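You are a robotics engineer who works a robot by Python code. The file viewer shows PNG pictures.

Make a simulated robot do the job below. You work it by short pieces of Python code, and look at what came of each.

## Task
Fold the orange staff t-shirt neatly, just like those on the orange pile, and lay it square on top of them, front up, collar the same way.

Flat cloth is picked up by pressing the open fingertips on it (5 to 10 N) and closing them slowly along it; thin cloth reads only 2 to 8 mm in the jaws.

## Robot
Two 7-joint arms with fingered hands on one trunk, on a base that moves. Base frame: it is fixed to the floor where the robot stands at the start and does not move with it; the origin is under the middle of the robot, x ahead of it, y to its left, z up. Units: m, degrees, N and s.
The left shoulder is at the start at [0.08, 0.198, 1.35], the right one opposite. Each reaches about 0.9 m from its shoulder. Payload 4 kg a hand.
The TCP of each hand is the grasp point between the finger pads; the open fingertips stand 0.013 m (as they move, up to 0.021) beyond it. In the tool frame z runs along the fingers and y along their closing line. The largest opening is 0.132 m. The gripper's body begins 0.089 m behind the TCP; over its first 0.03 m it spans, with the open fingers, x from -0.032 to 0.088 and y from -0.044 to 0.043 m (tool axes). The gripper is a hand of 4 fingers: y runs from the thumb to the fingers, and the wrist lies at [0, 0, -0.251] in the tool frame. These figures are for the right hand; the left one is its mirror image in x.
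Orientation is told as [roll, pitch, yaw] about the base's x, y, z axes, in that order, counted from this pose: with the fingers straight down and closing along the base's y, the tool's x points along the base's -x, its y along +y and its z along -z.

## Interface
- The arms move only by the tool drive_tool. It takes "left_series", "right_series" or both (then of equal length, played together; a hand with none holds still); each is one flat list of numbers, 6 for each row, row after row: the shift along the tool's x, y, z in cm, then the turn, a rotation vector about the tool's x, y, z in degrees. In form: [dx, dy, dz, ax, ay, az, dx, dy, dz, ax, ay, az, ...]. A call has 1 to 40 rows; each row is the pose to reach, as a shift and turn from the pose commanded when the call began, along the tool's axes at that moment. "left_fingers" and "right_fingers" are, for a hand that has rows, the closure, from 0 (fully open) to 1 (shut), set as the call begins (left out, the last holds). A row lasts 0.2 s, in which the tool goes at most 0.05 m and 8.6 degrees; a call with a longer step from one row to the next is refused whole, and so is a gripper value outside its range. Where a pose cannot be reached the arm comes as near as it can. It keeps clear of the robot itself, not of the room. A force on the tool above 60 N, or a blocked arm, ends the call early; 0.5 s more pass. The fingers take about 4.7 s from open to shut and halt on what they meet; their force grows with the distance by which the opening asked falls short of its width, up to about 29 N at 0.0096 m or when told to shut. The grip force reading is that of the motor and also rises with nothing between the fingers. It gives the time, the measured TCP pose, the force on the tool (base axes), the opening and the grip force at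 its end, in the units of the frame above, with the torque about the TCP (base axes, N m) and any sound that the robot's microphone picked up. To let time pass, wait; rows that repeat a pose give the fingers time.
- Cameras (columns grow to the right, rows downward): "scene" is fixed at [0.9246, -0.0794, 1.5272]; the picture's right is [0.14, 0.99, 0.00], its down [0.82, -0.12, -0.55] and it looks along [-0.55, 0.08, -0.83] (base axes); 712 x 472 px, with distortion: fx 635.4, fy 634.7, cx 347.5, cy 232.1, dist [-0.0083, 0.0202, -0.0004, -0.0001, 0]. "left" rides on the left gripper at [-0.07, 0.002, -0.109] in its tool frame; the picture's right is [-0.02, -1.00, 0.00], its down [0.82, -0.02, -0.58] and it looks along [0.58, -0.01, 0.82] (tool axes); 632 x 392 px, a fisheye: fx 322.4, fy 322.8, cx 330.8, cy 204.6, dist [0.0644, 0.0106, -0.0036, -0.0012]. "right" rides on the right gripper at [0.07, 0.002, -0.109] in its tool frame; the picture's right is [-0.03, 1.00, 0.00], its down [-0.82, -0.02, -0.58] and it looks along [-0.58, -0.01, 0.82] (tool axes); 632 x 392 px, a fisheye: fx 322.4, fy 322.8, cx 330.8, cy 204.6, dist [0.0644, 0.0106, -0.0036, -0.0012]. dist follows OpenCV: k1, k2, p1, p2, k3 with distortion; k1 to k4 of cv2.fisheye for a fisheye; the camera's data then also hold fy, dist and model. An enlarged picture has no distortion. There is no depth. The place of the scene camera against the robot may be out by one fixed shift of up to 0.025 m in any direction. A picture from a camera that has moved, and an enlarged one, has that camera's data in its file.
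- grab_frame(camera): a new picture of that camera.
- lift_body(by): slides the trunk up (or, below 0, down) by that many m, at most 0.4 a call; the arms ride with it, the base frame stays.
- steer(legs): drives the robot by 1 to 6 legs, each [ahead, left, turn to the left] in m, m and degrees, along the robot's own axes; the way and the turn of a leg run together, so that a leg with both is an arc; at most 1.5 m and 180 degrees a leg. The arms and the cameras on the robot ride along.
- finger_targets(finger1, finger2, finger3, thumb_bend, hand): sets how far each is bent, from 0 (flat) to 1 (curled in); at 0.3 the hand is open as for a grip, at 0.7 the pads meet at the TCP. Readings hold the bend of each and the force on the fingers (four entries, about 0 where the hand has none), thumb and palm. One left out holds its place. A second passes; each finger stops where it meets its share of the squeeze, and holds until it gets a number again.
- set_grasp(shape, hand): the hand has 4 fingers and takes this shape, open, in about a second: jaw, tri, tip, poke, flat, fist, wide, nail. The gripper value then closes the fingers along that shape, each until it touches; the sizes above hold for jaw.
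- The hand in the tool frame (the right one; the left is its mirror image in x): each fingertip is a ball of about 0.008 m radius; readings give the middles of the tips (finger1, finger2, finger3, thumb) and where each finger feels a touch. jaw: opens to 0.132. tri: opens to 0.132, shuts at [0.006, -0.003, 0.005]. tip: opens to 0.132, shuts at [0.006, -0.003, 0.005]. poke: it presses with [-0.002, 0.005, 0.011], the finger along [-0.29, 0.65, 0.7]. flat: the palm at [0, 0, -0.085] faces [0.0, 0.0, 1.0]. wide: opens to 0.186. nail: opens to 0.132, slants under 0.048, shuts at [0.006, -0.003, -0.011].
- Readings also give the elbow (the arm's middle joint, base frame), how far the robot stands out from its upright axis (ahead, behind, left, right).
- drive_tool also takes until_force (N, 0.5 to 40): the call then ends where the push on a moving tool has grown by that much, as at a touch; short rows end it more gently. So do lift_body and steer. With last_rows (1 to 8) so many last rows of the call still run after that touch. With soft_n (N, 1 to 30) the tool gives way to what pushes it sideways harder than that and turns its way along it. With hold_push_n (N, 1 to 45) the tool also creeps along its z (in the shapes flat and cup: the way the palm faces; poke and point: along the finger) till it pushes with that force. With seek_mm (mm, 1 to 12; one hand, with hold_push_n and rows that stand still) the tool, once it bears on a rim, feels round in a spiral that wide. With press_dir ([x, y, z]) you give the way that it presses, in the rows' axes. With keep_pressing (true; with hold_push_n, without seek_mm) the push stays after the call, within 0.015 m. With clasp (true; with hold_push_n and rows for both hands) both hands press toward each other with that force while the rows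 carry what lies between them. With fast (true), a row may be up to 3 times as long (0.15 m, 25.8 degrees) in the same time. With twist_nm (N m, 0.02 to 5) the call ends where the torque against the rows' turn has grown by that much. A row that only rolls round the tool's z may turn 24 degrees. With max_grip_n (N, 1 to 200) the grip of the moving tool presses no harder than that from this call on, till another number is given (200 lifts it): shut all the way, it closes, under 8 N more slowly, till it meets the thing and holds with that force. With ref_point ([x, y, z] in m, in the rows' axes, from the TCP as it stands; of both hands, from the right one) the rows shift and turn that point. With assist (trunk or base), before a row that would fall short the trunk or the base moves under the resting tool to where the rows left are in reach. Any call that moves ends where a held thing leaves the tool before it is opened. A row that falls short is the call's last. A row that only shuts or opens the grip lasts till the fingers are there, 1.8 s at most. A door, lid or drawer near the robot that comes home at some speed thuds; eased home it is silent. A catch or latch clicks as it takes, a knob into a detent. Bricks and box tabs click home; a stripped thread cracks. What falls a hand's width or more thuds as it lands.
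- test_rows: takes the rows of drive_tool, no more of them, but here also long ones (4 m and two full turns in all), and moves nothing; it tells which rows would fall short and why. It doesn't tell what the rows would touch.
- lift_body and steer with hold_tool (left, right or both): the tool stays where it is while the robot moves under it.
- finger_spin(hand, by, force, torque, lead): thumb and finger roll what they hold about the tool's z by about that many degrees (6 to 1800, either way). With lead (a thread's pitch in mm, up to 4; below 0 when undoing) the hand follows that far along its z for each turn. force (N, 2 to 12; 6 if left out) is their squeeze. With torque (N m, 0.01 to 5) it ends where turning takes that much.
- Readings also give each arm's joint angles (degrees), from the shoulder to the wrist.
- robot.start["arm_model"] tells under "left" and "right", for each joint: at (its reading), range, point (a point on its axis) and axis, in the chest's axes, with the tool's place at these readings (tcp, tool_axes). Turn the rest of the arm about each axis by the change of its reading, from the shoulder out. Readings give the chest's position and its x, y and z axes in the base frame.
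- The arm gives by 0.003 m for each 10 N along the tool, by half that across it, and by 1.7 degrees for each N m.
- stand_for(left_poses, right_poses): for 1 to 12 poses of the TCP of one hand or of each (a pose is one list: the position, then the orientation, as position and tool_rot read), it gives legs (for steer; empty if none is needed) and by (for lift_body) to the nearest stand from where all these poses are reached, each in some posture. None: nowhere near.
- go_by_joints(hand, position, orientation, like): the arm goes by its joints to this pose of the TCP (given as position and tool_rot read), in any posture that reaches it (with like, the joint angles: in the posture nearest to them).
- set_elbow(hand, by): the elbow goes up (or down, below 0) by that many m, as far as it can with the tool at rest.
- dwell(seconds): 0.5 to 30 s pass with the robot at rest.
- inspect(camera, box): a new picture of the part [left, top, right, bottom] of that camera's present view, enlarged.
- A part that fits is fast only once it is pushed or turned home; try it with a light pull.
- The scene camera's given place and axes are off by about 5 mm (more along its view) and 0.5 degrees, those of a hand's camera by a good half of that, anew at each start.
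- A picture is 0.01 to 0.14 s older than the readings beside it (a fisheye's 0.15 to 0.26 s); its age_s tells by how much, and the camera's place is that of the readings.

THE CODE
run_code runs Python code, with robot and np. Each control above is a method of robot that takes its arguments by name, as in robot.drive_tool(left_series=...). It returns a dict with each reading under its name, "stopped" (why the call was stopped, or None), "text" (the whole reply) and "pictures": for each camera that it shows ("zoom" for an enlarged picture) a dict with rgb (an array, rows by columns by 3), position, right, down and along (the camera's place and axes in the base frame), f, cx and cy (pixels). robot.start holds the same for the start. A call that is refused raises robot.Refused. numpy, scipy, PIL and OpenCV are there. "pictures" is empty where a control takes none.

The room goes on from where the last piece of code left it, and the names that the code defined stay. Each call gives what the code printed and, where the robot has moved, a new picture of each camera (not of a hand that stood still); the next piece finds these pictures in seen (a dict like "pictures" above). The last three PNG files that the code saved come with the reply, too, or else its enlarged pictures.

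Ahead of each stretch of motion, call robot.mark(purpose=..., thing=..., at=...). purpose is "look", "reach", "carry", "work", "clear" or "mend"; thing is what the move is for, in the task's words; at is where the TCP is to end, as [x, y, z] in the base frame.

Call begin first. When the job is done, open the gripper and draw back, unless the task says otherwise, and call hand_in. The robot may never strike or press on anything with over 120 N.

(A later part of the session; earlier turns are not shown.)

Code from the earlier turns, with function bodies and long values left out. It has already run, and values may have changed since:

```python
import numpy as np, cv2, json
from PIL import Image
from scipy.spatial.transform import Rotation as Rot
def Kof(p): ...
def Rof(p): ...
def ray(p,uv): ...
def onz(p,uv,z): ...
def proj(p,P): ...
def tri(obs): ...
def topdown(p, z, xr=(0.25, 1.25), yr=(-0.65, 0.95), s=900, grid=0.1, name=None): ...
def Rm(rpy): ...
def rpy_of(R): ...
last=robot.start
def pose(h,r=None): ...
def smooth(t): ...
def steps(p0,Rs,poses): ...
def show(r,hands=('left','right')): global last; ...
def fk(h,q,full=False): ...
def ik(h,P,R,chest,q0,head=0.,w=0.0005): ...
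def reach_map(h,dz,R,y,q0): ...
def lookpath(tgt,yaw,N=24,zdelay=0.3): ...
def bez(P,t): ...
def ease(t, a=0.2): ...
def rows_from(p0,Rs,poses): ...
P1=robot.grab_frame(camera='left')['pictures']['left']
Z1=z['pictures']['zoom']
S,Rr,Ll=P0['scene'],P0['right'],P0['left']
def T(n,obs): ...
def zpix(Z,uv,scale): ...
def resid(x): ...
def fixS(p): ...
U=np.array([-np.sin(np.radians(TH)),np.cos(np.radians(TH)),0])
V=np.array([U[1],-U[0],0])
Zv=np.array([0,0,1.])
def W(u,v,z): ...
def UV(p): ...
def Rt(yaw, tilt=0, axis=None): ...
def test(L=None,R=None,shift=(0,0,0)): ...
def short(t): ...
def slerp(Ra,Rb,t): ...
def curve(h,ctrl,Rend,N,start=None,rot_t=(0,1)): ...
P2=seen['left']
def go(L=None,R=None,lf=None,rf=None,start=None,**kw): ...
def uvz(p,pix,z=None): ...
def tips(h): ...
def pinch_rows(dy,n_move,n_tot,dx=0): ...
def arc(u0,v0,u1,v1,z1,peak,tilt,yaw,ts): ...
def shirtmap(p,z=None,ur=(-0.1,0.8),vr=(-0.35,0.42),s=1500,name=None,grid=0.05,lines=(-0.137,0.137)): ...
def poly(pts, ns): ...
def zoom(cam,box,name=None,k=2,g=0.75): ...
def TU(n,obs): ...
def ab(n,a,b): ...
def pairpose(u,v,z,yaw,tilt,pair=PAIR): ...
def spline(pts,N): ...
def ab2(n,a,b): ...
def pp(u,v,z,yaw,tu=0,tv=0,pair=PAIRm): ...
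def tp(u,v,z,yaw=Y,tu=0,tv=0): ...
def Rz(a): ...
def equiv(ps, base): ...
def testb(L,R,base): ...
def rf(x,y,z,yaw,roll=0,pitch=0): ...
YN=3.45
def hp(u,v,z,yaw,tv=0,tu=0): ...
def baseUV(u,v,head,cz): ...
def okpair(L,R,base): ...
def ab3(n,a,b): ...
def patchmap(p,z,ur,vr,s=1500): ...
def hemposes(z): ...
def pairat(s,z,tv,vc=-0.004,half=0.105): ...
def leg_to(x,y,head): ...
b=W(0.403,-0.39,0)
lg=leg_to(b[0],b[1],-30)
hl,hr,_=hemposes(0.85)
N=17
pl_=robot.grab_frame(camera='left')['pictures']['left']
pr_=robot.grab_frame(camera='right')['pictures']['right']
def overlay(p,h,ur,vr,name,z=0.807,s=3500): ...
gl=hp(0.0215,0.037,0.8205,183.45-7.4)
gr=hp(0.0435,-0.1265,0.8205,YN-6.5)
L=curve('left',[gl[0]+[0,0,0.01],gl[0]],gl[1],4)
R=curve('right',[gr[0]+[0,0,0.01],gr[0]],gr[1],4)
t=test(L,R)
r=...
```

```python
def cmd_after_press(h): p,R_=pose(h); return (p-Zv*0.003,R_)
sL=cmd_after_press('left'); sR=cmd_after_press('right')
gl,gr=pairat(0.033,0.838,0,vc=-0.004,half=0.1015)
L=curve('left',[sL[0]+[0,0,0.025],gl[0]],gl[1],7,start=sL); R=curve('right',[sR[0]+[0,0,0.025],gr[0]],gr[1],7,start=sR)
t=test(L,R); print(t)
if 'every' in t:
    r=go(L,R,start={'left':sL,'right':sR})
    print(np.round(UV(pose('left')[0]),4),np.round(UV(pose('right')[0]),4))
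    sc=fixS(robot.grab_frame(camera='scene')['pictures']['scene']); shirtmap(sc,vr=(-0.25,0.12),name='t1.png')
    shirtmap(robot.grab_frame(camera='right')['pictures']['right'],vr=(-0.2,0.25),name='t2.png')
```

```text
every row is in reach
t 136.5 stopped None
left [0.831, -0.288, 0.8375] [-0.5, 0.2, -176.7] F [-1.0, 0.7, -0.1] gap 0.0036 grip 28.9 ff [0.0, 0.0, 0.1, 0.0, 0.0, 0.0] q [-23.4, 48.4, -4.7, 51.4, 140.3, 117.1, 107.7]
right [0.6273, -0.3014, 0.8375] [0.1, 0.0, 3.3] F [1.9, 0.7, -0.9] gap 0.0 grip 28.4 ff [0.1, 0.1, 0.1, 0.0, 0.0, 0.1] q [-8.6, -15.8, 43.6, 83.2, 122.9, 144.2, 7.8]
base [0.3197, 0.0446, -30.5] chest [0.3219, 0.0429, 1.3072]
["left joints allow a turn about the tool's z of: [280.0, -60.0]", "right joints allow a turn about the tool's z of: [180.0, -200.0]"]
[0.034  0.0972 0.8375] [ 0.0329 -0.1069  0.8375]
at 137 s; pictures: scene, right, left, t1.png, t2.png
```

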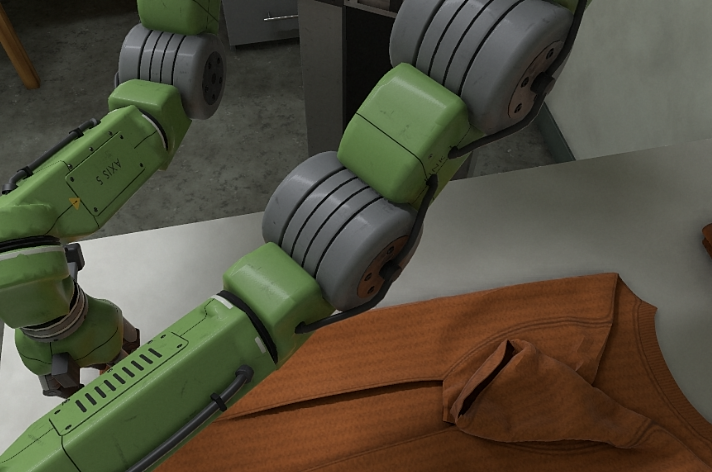

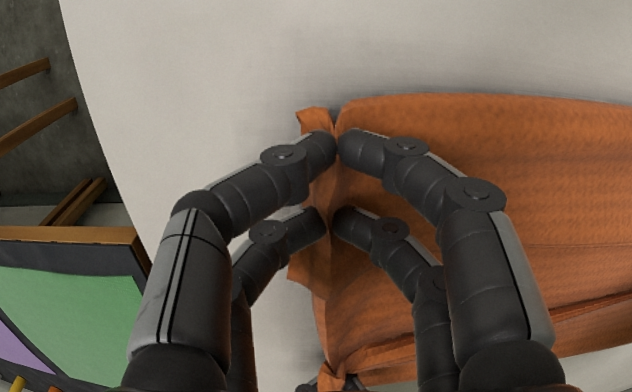

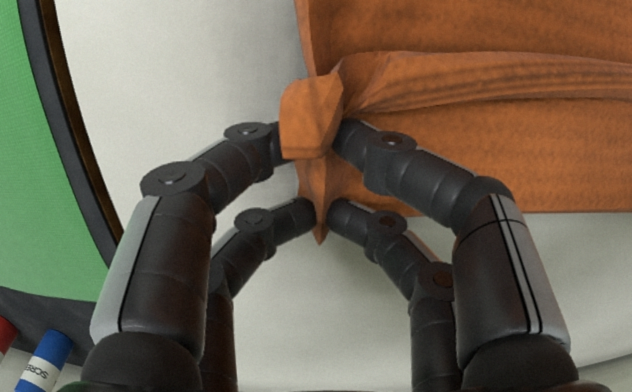

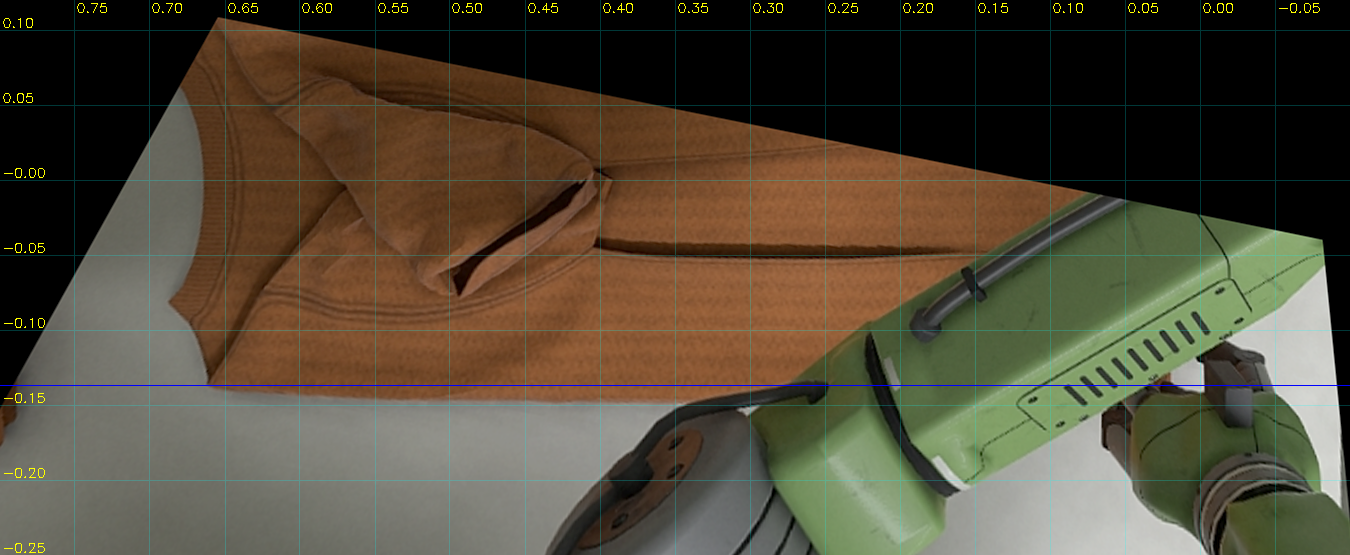

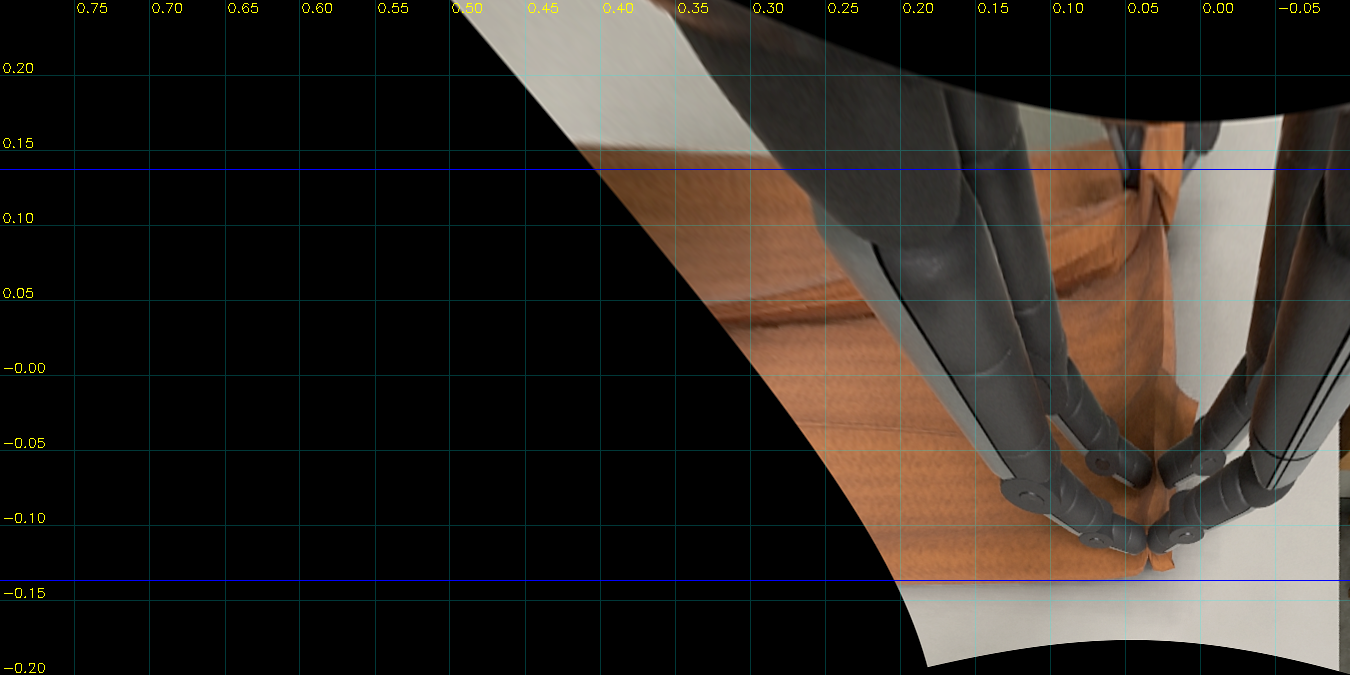

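```python
N=11
P=[pairat(a[0],a[1],a[2],half=0.1015) for a in spline([(0.033,0.838,0),(0.09,0.905,-2),(0.168,0.968,-7)],N)]
L=[p[0] for p in P]; R=[p[1] for p in P]
t=test(L,R); print(t)
if 'every' in t:
    r=go(L,R,start={'left':gl,'right':gr})
    bx,by,bh=last['robot x, y, heading']; b=np.array([bx,by,0])+U*0.30
    r=robot.steer(legs=[leg_to(b[0],b[1],bh)]); show(r)
    print(np.round(UV(pose('left')[0]),4),np.round(UV(pose('right')[0]),4))
    sc=fixS(robot.grab_frame(camera='scene')['pictures']['scene']); shirtmap(sc,vr=(-0.25,0.12),name='t1.png')
```

```text
every row is in reach
t 139.9 stopped None
left [0.8224, -0.1548, 0.9682] [6.6, 0.0, -176.5] F [0.4, -0.5, 2.6] gap 0.0039 grip 28.9 ff [0.0, 0.0, 0.0, 0.0, 0.0, 0.0] q [-11.9, 3.7, 53.2, 66.4, 110.0, 165.0, 63.2]
right [0.6195, -0.1662, 0.9672] [-6.7, -0.1, 3.2] F [1.7, 0.0, -1.0] gap 0.0 grip 29.3 ff [0.1, 0.0, 0.0, 0.0, 0.1, 0.0] q [-35.6, -40.7, 90.8, 68.4, 97.1, 164.9, 13.2]
base [0.3197, 0.0446, -30.5] chest [0.3218, 0.0438, 1.311]
["left joints allow a turn about the tool's z of: [260.0, -100.0]", "right joints allow a turn about the tool's z of: [150.0, -190.0]"]
t 142.6 stopped None
left [0.8028, 0.1477, 0.9686] [6.7, 0.0, -176.5] F [-1.2, 0.1, 1.7] gap 0.0039 grip 28.7 ff [0.0, 0.0, 0.0, 0.0, 0.1, 0.0] q [-11.9, 3.6, 53.3, 66.4, 110.0, 165.0, 63.2]
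right [0.6002, 0.1364, 0.968] [-7.2, 0.0, 3.2] F [2.8, -0.8, 0.2] gap 0.0 grip 29.2 ff [0.0, 0.1, 0.1, 0.0, 0.1, 0.0] q [-36.0, -40.7, 91.2, 67.9, 96.6, 165.0, 13.3]
base [0.3027, 0.3498, -30.3] chest [0.3024, 0.3466, 1.311]
[0.4706 0.0953 0.9686] [ 0.4715 -0.1076  0.968 ]
at 143 s; pictures: scene, right, left, t1.png
```

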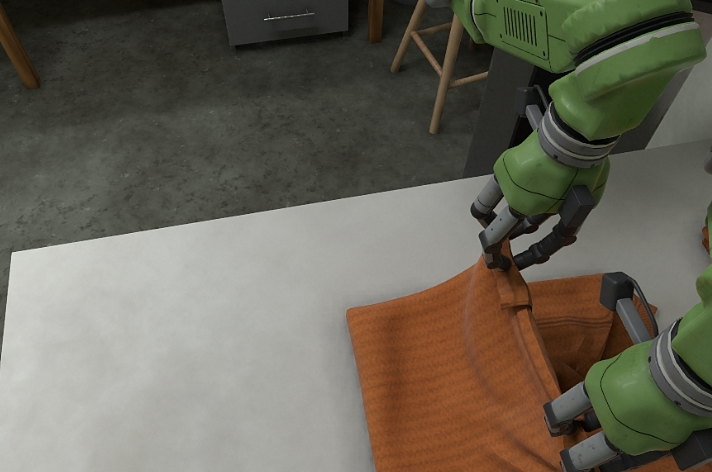

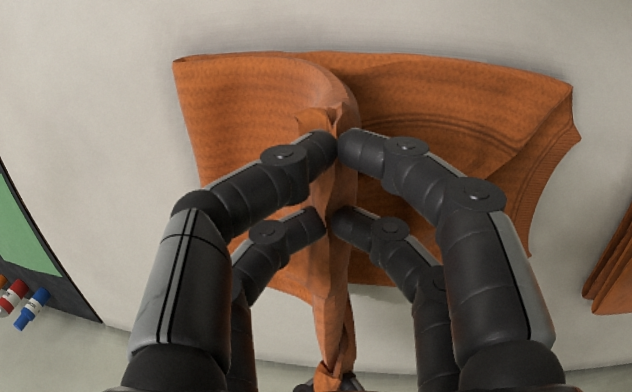

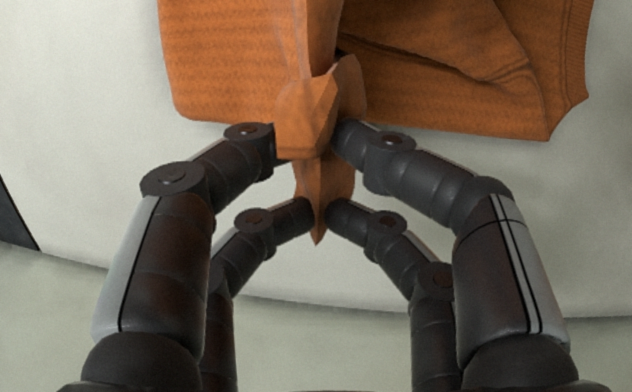

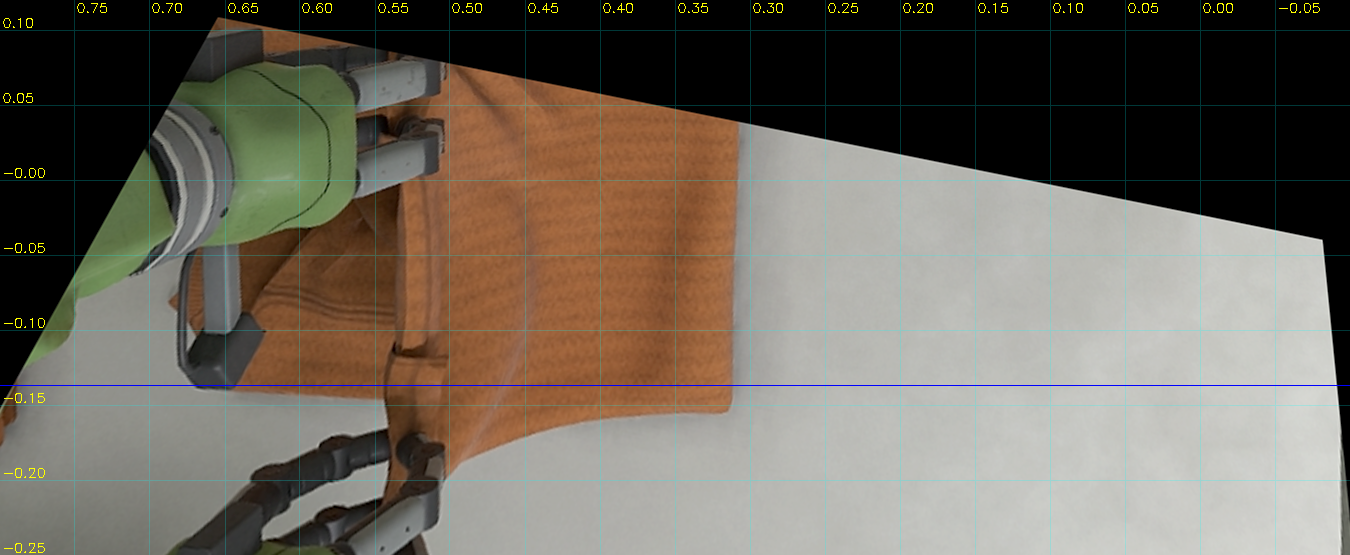

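```python
pr_=seen['right']; pl_=seen['left']
print('R: fold corner, near shoulder, near collar tip, far collar tip',uvz(pr_,[(173,61),(572,85),(581,139),(530,258),(330,52),(450,61)],0.808))
print('L: fold corner, far shoulder, far collar tip',uvz(pl_,[(178,117),(548,141),(588,99),(450,135)],0.808))
TU('near shoulder',[(pr_,(572,85)),(sc,(617,273))]); TU('far collar tip',[(pr_,(530,258)),(pl_,(588,99))]); TU('fold corner near',[(pr_,(173,61)),(sc,(347,311))])
```

```text
R: fold corner, near shoulder, near collar tip, far collar tip [[0.3047, -0.138], [0.6593, -0.1243], [0.6856, -0.0753], [0.6813, 0.0778], [0.4493, -0.1361], [0.546, -0.1321]]
L: fold corner, far shoulder, far collar tip [[0.3009, 0.1276], [0.6548, 0.1222], [0.6823, 0.0758], [0.5582, 0.1295]]
near shoulder [ 0.6489 -0.1276  0.8247] [0.0004 0.0004]
far collar tip [0.6795 0.0752 0.811 ] [0.0004 0.0004]
fold corner near [ 0.314  -0.1415  0.8239] [0.0017 0.0017]
at 143 s; pictures: none, as the robot has not moved
```

```python
N=11
P=[pairat(a[0],a[1],a[2],vc=a[3],half=0.1015) for a in spline([(0.471,0.968,-7,-0.006),(0.552,0.908,-18,-0.004),(0.619,0.840,-30,-0.003)],N)]
L=[p[0] for p in P]; R=[p[1] for p in P]
ex=[pairat(0.645,0.836,-20,-0.003,0.1015),pairat(0.675,0.838,-12,-0.003,0.1015),pairat(0.65,0.91,-5,-0.003,0.1015)]
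t=test(L+[e[0] for e in ex],R+[e[1] for e in ex]); print(t)
if 'every' in t:
    r=go(L,R); gl,gr=P[-1]
    print(np.round(UV(pose('left')[0]),4),np.round(UV(pose('right')[0]),4))
    sc=fixS(robot.grab_frame(camera='scene')['pictures']['scene']); shirtmap(sc,vr=(-0.25,0.12),name='t1.png',z=0.815)
```

```text
right hand would fall short: row 13 (row 13: the arm would meet the other arm; short by 0.006 m and 2.0 degrees; no clear posture reaches the last pose from here; it does with the base 0.071 m ahead and 0.071 to the left; it does with the tool turned by [30.0, 2.0, 0.0] degrees about the base axes; with assist the robot looks for a place from which the rows are in reach)
at 143 s; pictures: scene
```

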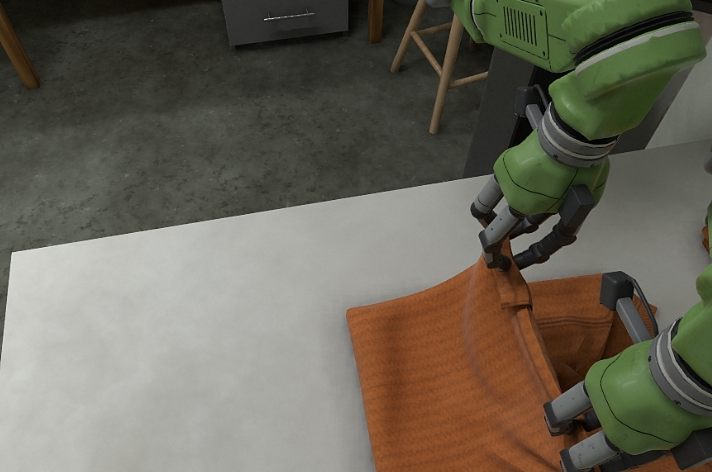

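```python
r=go(L,R); gl,gr=P[-1]
print(np.round(UV(pose('left')[0]),4),np.round(UV(pose('right')[0]),4))
sc=fixS(robot.grab_frame(camera='scene')['pictures']['scene']); shirtmap(sc,vr=(-0.25,0.12),name='t1.png',z=0.815);
```

```text
t 146.2 stopped None
left [0.7973, 0.2953, 0.8394] [29.8, 0.1, -176.7] F [0.5, -0.6, 1.6] gap 0.0042 grip 28.5 ff [0.0, 0.1, 0.1, 0.1, 0.0, 0.1] q [20.3, -14.1, 24.6, 99.8, 165.0, 126.0, 67.0]
right [0.5943, 0.2822, 0.8397] [-29.9, -0.2, 3.5] F [3.5, -0.9, -1.0] gap 0.0 grip 28.3 ff [0.0, 0.0, 0.0, 0.1, 0.0, 0.0] q [-71.1, -14.2, 62.6, 48.0, 93.4, 149.0, 59.7]
base [0.3026, 0.3498, -30.3] chest [0.3025, 0.3466, 1.3077]
["left joints allow a turn about the tool's z of: [230.0, -100.0]", "right joints allow a turn about the tool's z of: [120.0, -250.0]"]
[0.6183 0.0987 0.8394] [ 0.6174 -0.1047  0.8397]
at 147 s; pictures: scene, right, left, t1.png
```

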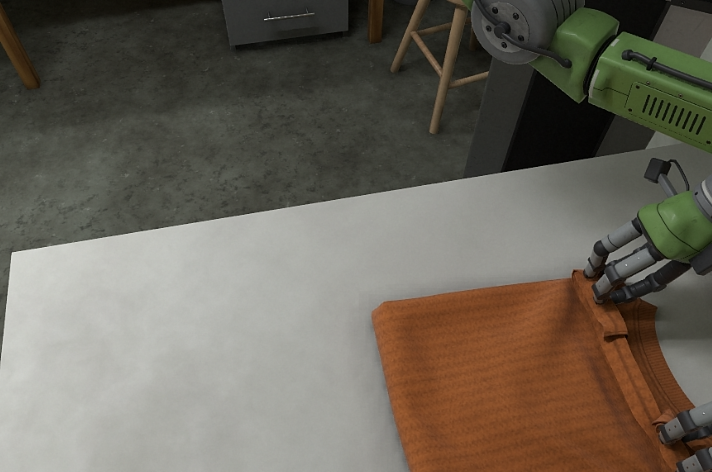

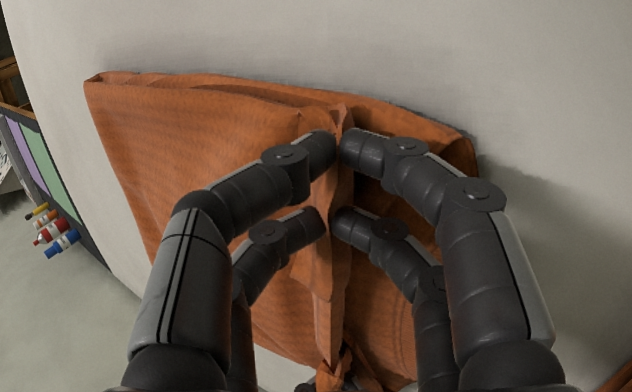

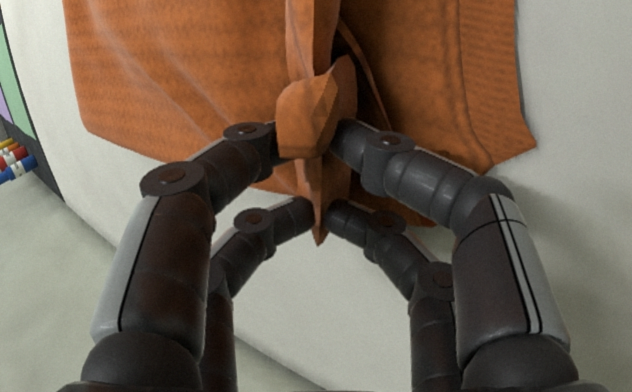

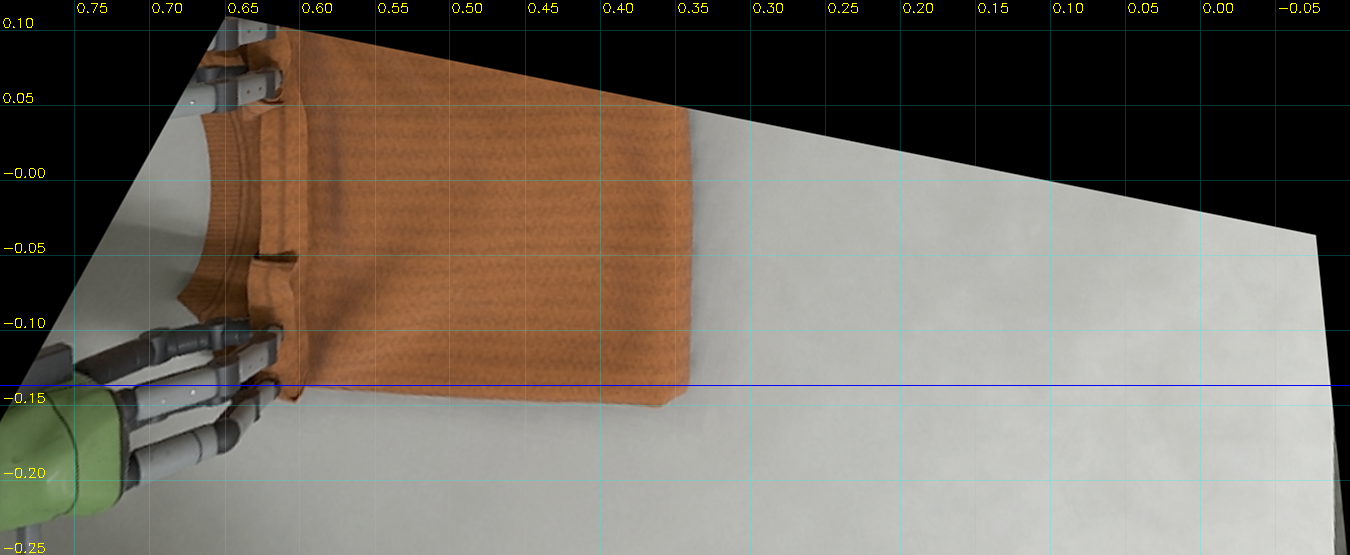

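```python
keys=[(gl,gr),(gl,gr),pairat(0.638,0.838,-22,-0.003,0.1015),pairat(0.664,0.838,-10,-0.003,0.1015),pairat(0.664,0.858,-6,-0.003,0.1015),pairat(0.61,0.92,0,-0.003,0.1015)]
ns=[2,4,4,1,4]
L=poly([k[0] for k in keys],ns); R=poly([k[1] for k in keys],ns)
t=test(L,R); print(t)
if 'every' in t:
    robot.mark(purpose='clear',thing='hem of the orange t-shirt',at=R[-1][0].round(3).tolist())
    r=go(L,R,lf=1-0.03/0.132,rf=1-0.03/0.132,start={'left':gl,'right':gr})
    sc=fixS(robot.grab_frame(camera='scene')['pictures']['scene']); shirtmap(sc,vr=(-0.25,0.12),name='t1.png',z=0.815)
    Ze=zoom('scene',[350,250,690,472],'z1.png')
```

```text
every row is in reach
t 151.1 stopped None
left [0.7975, 0.2857, 0.9198] [-0.1, 0.2, -176.5] F [-1.5, 1.4, 1.0] gap 0.0312 grip 0.3 ff [0.1, 0.1, 0.0, 0.1, 0.0, 0.2] q [0.0, -18.7, 64.9, 72.3, 104.4, 165.1, 48.4]
right [0.5943, 0.2728, 0.9196] [0.0, 0.0, 3.5] F [1.3, 1.4, -0.9] gap 0.0299 grip 0.1 ff [0.0, 0.1, 0.0, 0.1, 0.0, 0.0] q [-53.4, -29.0, 73.7, 72.0, 110.7, 158.5, 40.3]
base [0.3026, 0.3498, -30.3] chest [0.3024, 0.3461, 1.3076]
["left joints allow a turn about the tool's z of: [240.0, -120.0]", "right joints allow a turn about the tool's z of: [80.0, -220.0]"]
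at 151 s; pictures: scene, right, left, t1.png, z1.png
```

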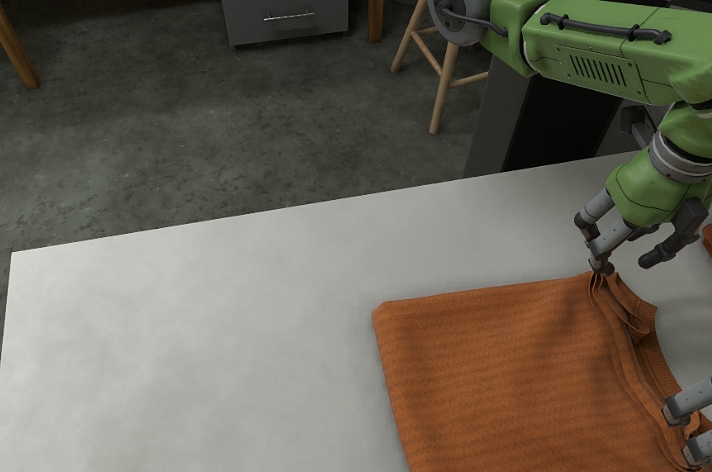

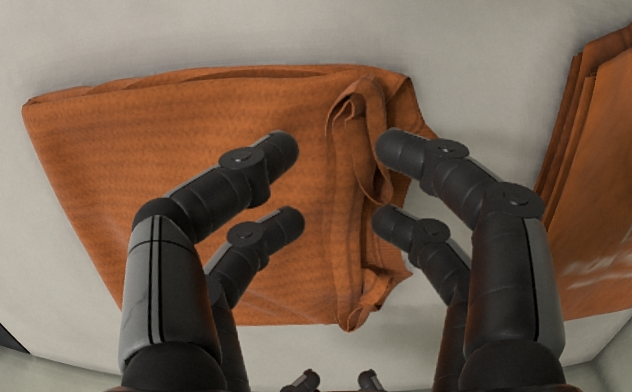

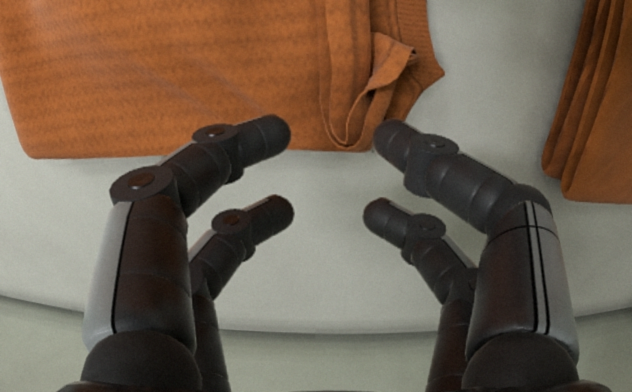

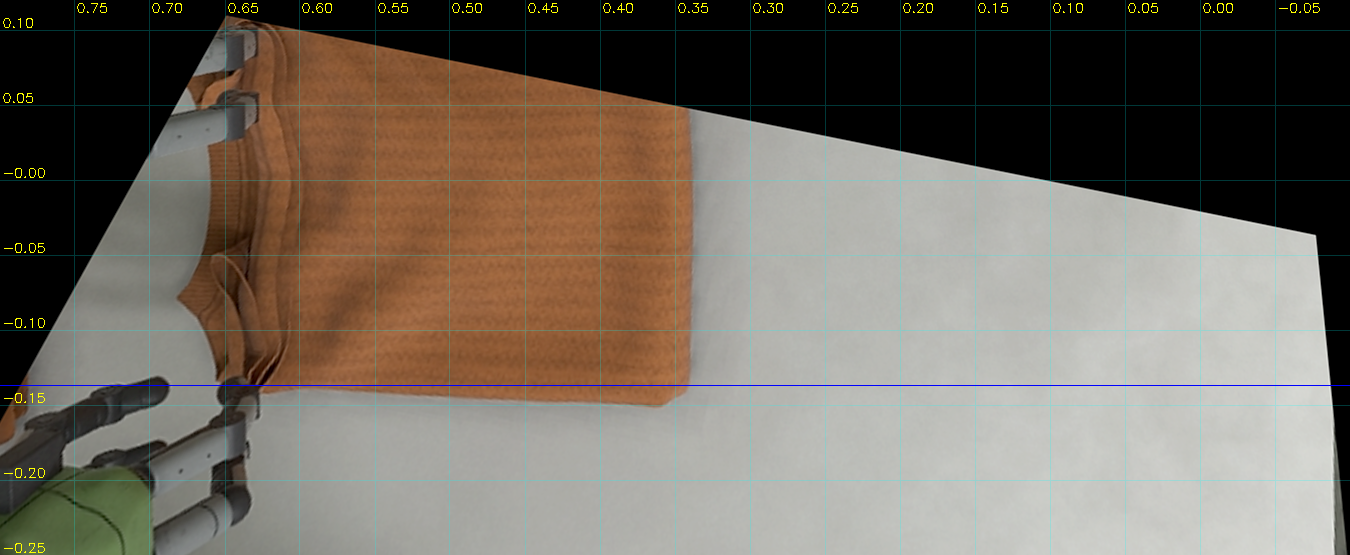

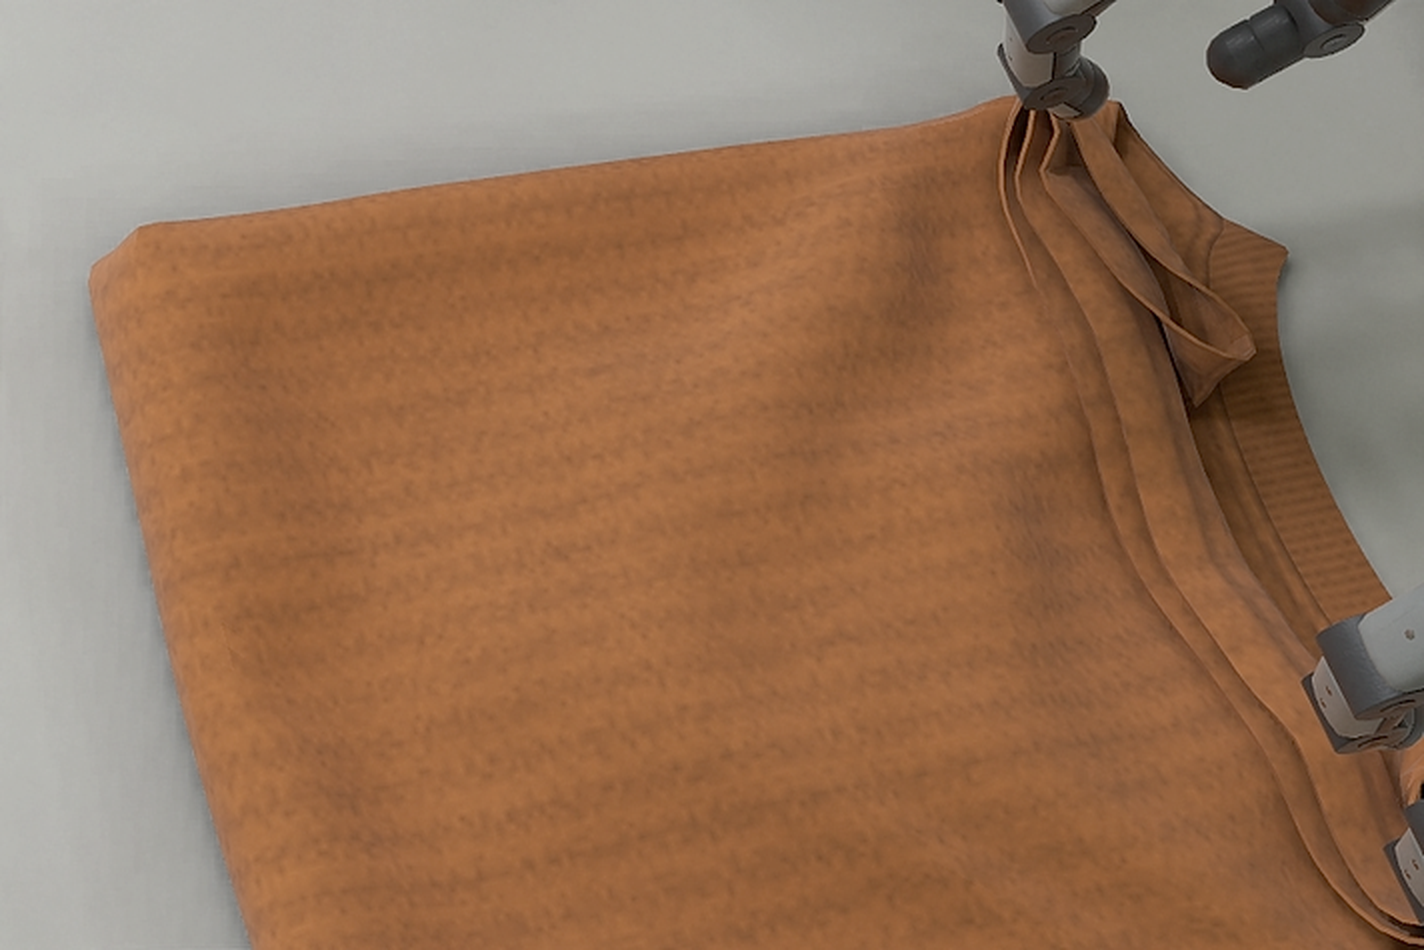

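```python
pr_=robot.grab_frame(camera='right')['pictures']['right']; pl_=robot.grab_frame(camera='left')['pictures']['left']
shirtmap(pr_,z=0.832,ur=(0.25,1.2),vr=(-0.3,0.25),name='t1.png',lines=()); shirtmap(pl_,z=0.832,ur=(0.25,1.2),vr=(-0.3,0.25),name='t2.png',lines=())
shirtmap(P1,z=0.833,ur=(0.25,1.2),vr=(-0.3,0.25),name='t3.png',lines=())
print('base outline',np.round(onz(Ll,[(316,95),(317,190),(468,115),(455,185),(390,70),(345,75),(440,80)],0.245)[:,:2],3).tolist())
print('wall/table',uvz(P1,[(546,10),(535,100)],0.801),uvz(P2,[(574,10),(553,120)],0.801))
print('leg foot',np.round(onz(Rr,[(573,62),(577,58)],0),3).tolist())
print('pile top corners',uvz(Z1,np.array([(118,420),(1074,300),(885,1125),(262,1162),(318,237),(850,170)])/2,0.832))
```

```text
base outline [[0.158, 0.227], [-0.148, 0.223], [0.125, -0.213], [-0.115, -0.227], [0.235, 0.033], [0.216, 0.151], [0.219, -0.109]]
wall/table [[1.1409, -0.224], [1.1456, -0.0992]] [[1.1428, -0.0961], [1.1418, 0.064]]
leg foot [[0.423, 0.746, 0.0], [0.405, 0.761, 0.0]]
pile top corners [[0.7936, -0.1565], [1.0679, -0.1692], [1.0776, 0.1496], [0.8038, 0.1538], [0.8566, -0.1989], [0.9994, -0.2045]]
at 151 s; pictures: t1.png, t2.png, t3.png
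```

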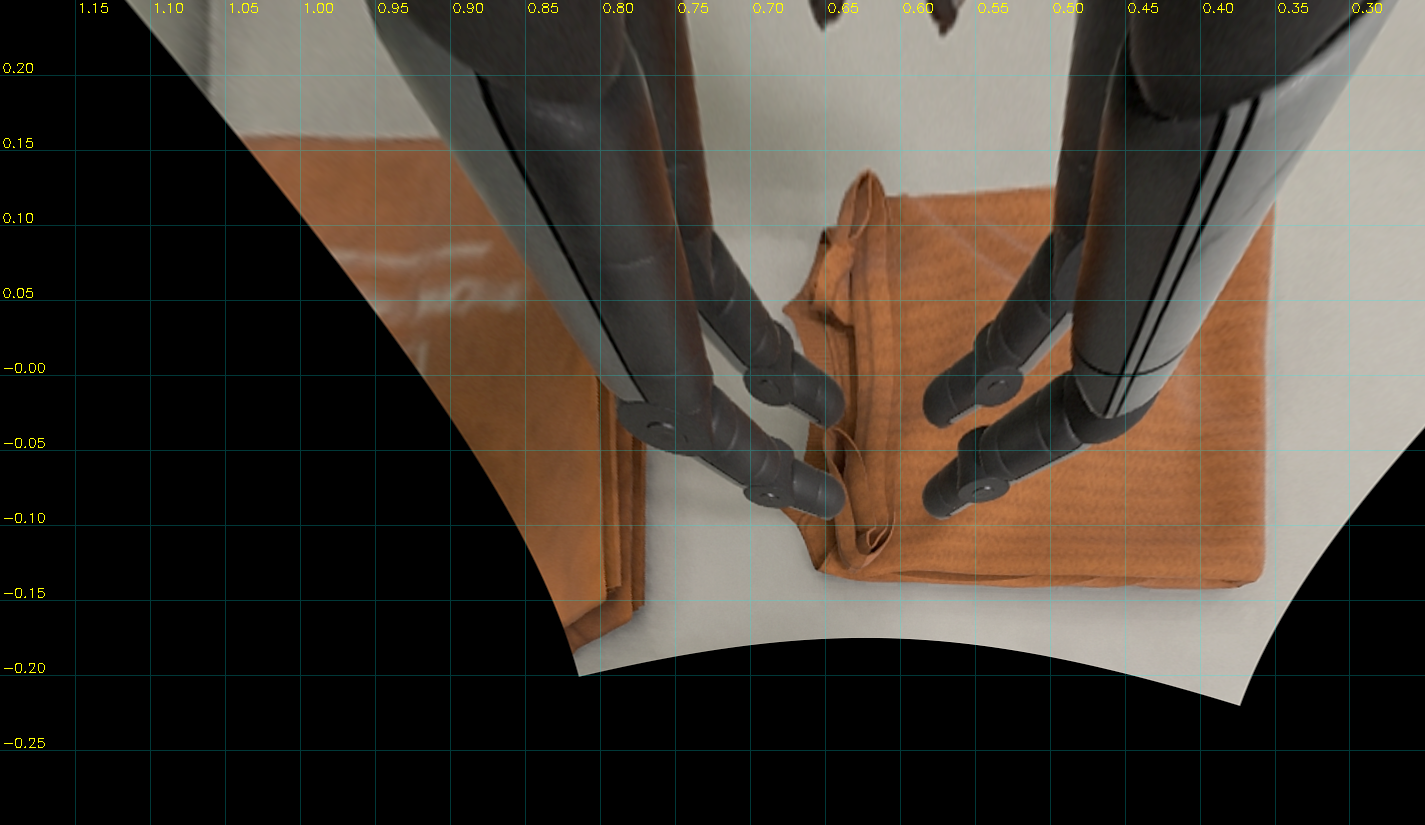

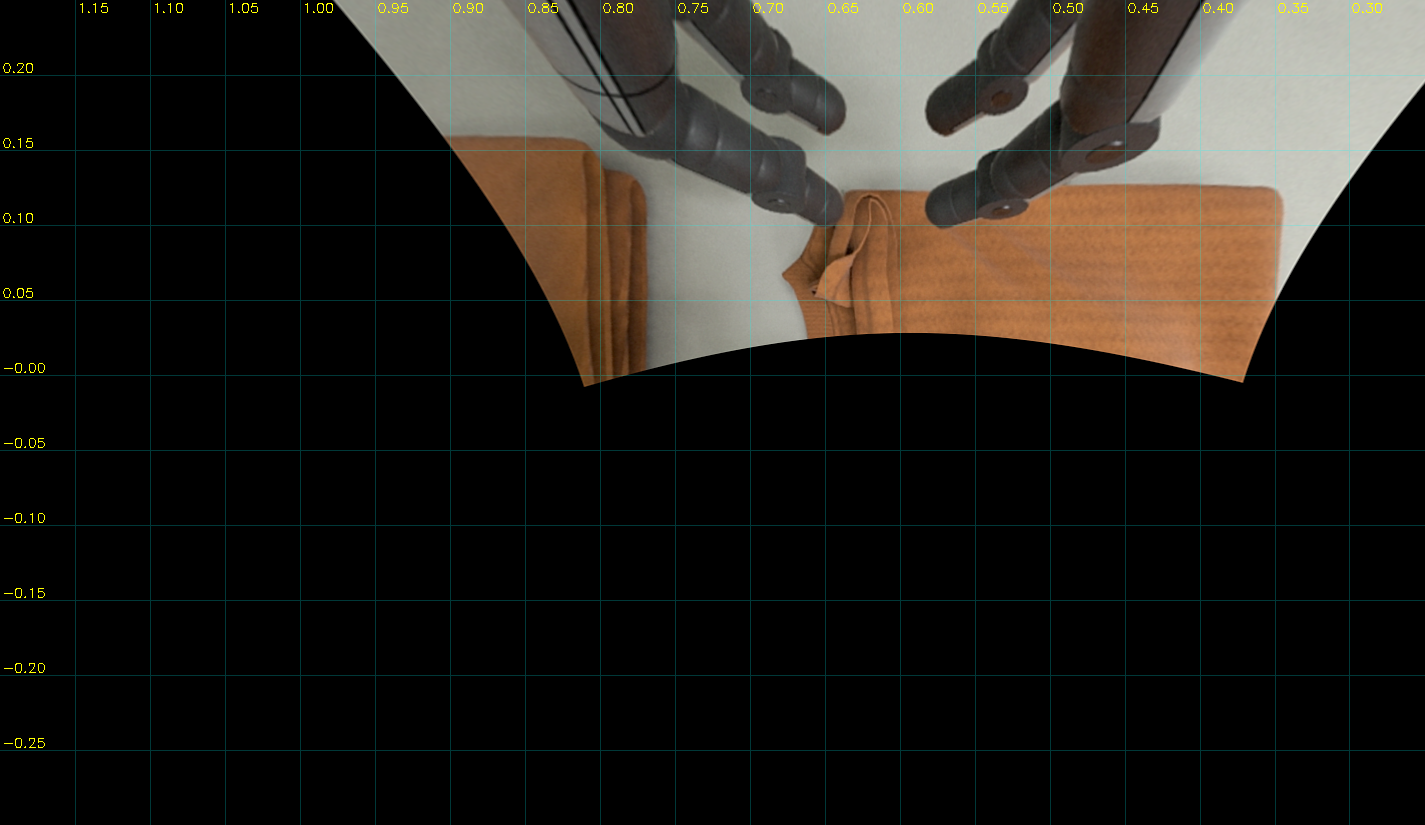

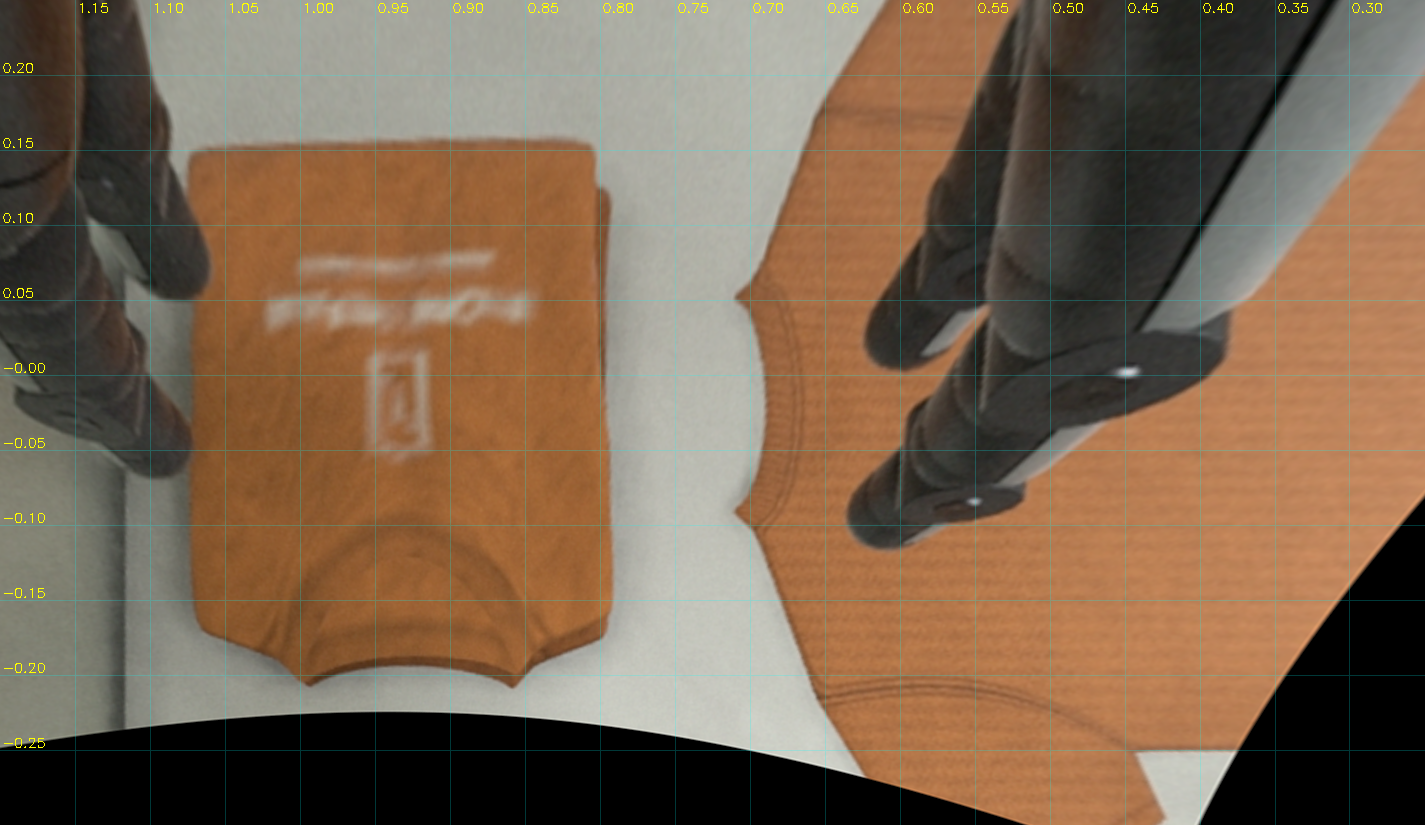

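```python
def two(u,v,z,psi=0,tau=0,half=0.1015,lean=0):
    # psi: turn of the hands' line about the vertical (0: along V); tau>0: fingers point to n; lean>0: tops lean toward e
    e=Rz(psi)@V; n=Rz(psi)@U; c=W(u,v,z)
    A=Rot.from_rotvec(n*np.radians(lean)).as_matrix()@Rot.from_rotvec(e*np.radians(tau)).as_matrix()
    return (c-e*half,A@Rm([0,0,183.45+psi])),(c+e*half,A@Rm([0,0,3.45+psi]))
def chain(base,seq,pl=((0.42,0.15,0.95),150),pr=((0.5,-0.2,0.95),0)):
    f=lambda a: (np.array(base[:2]+(0,))+Rz(base[2])@np.array(a[0]),Rz(base[2])@Rm([0,0,a[1]]))
    return short(testb([f(pl)]+[s[0] for s in seq],[f(pr)]+[s[1] for s in seq],base))[:300]
for ub,vb,hd,cz in ((0.23,-0.47,30,1.41),(0.23,-0.50,30,1.41),(0.25,-0.49,25,1.41)):
    b0=baseUV(ub,vb,hd,cz)
    seq=[two(0.36,-0.006,0.87,0,6),two(0.36,-0.006,0.82,0,6),two(0.41,-0.006,0.92,0,15),two(0.45,-0.006,1.03,0,30),two(0.47,-0.01,1.13,0,42),two(0.48,-0.03,1.175,-15,42),two(0.52,-0.10,1.18,-40,42),two(0.55,-0.17,1.18,-63,42)]
    print(ub,vb,hd,chain(b0,seq))
for vb,hd in ((-0.62,5),(-0.65,5),(-0.62,10)):
    b0=baseUV(0.785,vb,hd,1.41); print(np.round(b0,3))
    seq=[two(0.93,-0.2,1.05,-88.7,30),two(0.93,-0.26,1.18,-88.7,42),two(0.93,-0.215,1.10,-88.7,35,lean=4),two(0.935,-0.1,1.02,-88.7,20,lean=8),two(0.935,-0.03,0.97,-88.7,12,lean=8)]
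    print(chain(b0,seq,pl=((0.42,0.22,0.95),120),pr=((0.5,-0.05,0.95),-45)))
for vb,hd,cz in ((-0.40,5,1.41),(-0.37,5,1.41),(-0.40,5,1.33),(-0.37,5,1.33)):
    b0=baseUV(0.785,vb,hd,cz); print(np.round(b0,3))
    seq=[two(0.935,0.0,0.97,-88.7,12,lean=8),two(0.94,0.06,0.91,-88.7,-10,lean=8),two(0.94,0.128,0.86,-88.7,-25,lean=8),two(0.94,0.17,0.86,-88.7,-10,lean=8)]
    print(chain(b0,seq,pl=((0.42,0.22,0.95),120),pr=((0.5,-0.05,0.95),-45)))
```

```text
0.23 -0.47 30 left row 6, 9 (row 6: joint 3, 6 at its end (1 is at the shoulder); short by 0.013 m and 1.0 degrees | right row 6 (row 6: joint 5 at its end (1 is at the shoulder); short by 0.048 m and 6.0 degrees
0.23 -0.5 30 left row 9 (row 9: the arm would meet the robot's body; short by 0.011 m and 4.0 degrees | right row 6, 7 (row 6: joint 3, 5 at its end (1 is at the shoulder); short by 0.067 m and 9.0 degrees
0.25 -0.49 25 left row 6, 7, 9 (row 6: joint 3, 6 at its end (1 is at the shoulder); short by 0.024 m and 3.0 degrees | right row 6, 7 (row 6: joint 3, 5 at its end (1 is at the shoulder); short by 0.067 m and 9.0 degrees
[0.07  0.418 5.    1.41 ]
left row 2 (row 2: the arm would meet the robot's body; short by 0.028 m and 12.0 degrees
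[0.04  0.417 5.    1.41 ]
left row 2 (row 2: the arm would meet the robot's body; short by 0.022 m and 9.0 degrees
[ 0.07   0.418 10.     1.41 ]
OK
[0.289 0.432 5.    1.41 ]
right row 4, 5 (row 4: joint 5 at its end (1 is at the shoulder); short by 0.018 m and 3.0 degrees; the last pose is in reach with the trunk moved by -0.15 m
[0.319 0.433 5.    1.41 ]
right row 4 (row 4: joint 5 at its end (1 is at the shoulder); short by 0.004 m and 1.0 degrees
[0.289 0.432 5.    1.33 ]
OK
[0.319 0.433 5.    1.33 ]
OK
at 151 s; pictures: scene
```

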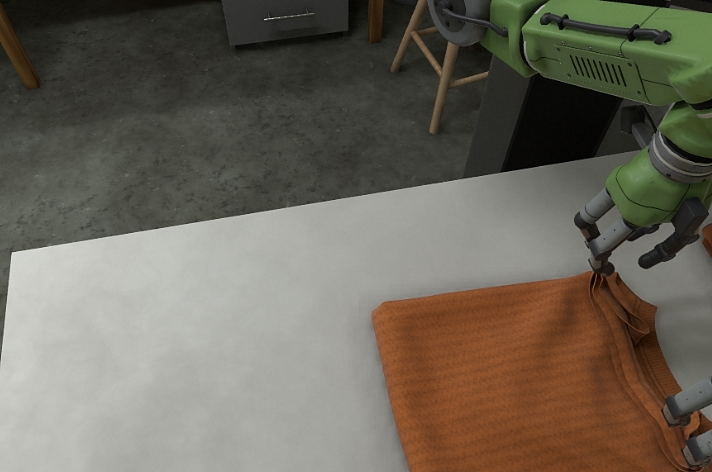

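```python
def liftkeys(v0=-0.006,u0=0.36):
    return [(u0,v0,0.82,0,6,0),(u0+0.045,v0,0.925,0,24,0),(u0+0.085,v0-0.005,1.03,0,42,-3),(u0+0.11,v0-0.02,1.13,-3,52,-6),(0.485,-0.06,1.178,-22,50,-5),(0.49,-0.125,1.182,-48,46,-2),(0.495,-0.17,1.182,-68.7,44,0)]
for ub,vb,hd,cz in ((0.23,-0.47,30,1.42),(0.23,-0.455,30,1.42),(0.22,-0.47,33,1.42)):
    b0=baseUV(ub,vb,hd,cz)
    seq=[two(0.36,-0.006,0.87,0,6)]+[two(a[0],a[1],a[2],a[3],a[4],lean=a[5]) for a in spline(liftkeys(),16)]
    print(ub,vb,hd,chain(b0,seq))
for vb,hd,cz in ((-0.40,10,1.33),(-0.38,10,1.33),(-0.38,10,1.42)):
    b0=baseUV(0.77,vb,hd,cz)
    seq=[two(0.935,-0.03,0.97,-88.7,12,lean=8),two(0.94,0.06,0.91,-88.7,-10,lean=8),two(0.94,0.128,0.86,-88.7,-25,lean=8),two(0.94,0.17,0.86,-88.7,-10,lean=8)]
    print(chain(b0,seq,pl=((0.42,0.22,0.95),120),pr=((0.5,-0.05,0.95),-45)))
```

```text
0.23 -0.47 30 right row 6, 7, 8, 9, 10, 11, 12 (row 6: joint 5 at its end (1 is at the shoulder); short by 0.035 m and 6.0 degrees
0.23 -0.455 30 right row 6, 7, 8, 9, 10, 11, 12 (row 6: joint 3, 5 at its end (1 is at the shoulder); short by 0.022 m and 5.0 degrees
0.22 -0.47 33 right row 6, 7, 8, 9, 10, 11, 12 (row 6: joint 5 at its end (1 is at the shoulder); short by 0.034 m and 6.0 degrees
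OK
OK
right row 4 (row 4: the arm is stretched; short by 0.006 m and 1.0 degrees
at 151 s; pictures: scene
```

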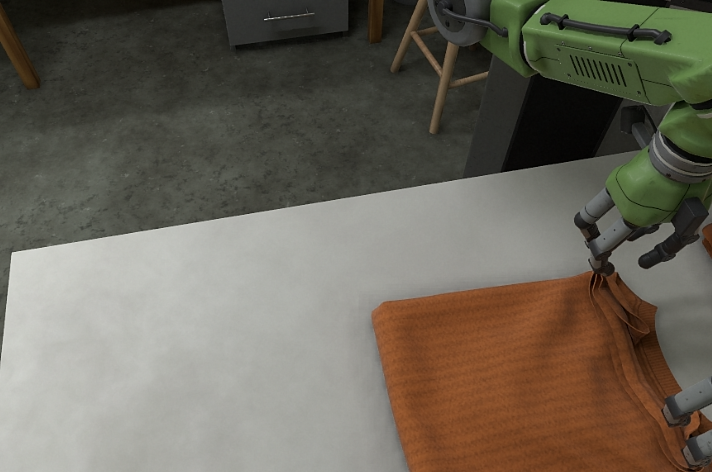

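```python
def mk(keys): return [two(a[0],a[1],a[2],a[3],a[4],lean=a[5]) for a in spline(keys,18)]
cands={
 'a':[(0.36,-0.006,0.82,0,6,0),(0.43,-0.006,0.925,0,15,-3),(0.49,-0.006,1.03,0,22,-10),(0.53,-0.015,1.125,-5,27,-16),(0.535,-0.05,1.175,-24,32,-12),(0.515,-0.115,1.182,-48,40,-5),(0.495,-0.17,1.182,-68.7,44,0)],
 'b':[(0.36,-0.006,0.82,0,6,0),(0.44,-0.006,0.925,0,15,0),(0.52,-0.01,1.03,0,25,-5),(0.57,-0.03,1.125,-5,33,-8),(0.57,-0.07,1.175,-24,38,-6),(0.53,-0.125,1.182,-48,42,-2),(0.495,-0.17,1.182,-68.7,44,0)],
 'c':[(0.36,-0.006,0.82,0,6,0),(0.42,-0.006,0.925,0,15,-5),(0.47,-0.006,1.03,0,20,-14),(0.50,-0.01,1.125,-8,24,-22),(0.51,-0.05,1.175,-28,30,-16),(0.505,-0.115,1.182,-50,38,-7),(0.495,-0.17,1.182,-68.7,44,0)],
}
for k,keys in cands.items():
  for ub,vb,hd,cz in ((0.23,-0.47,30,1.42),(0.21,-0.45,40,1.42)):
    b0=baseUV(ub,vb,hd,cz)
    print(k,ub,vb,hd,chain(b0,[two(0.36,-0.006,0.87,0,6)]+mk(keys)))
```

```text
a 0.23 -0.47 30 OK
a 0.21 -0.45 40 OK
b 0.23 -0.47 30 OK
b 0.21 -0.45 40 OK
c 0.23 -0.47 30 OK
c 0.21 -0.45 40 OK
at 151 s; pictures: scene
```

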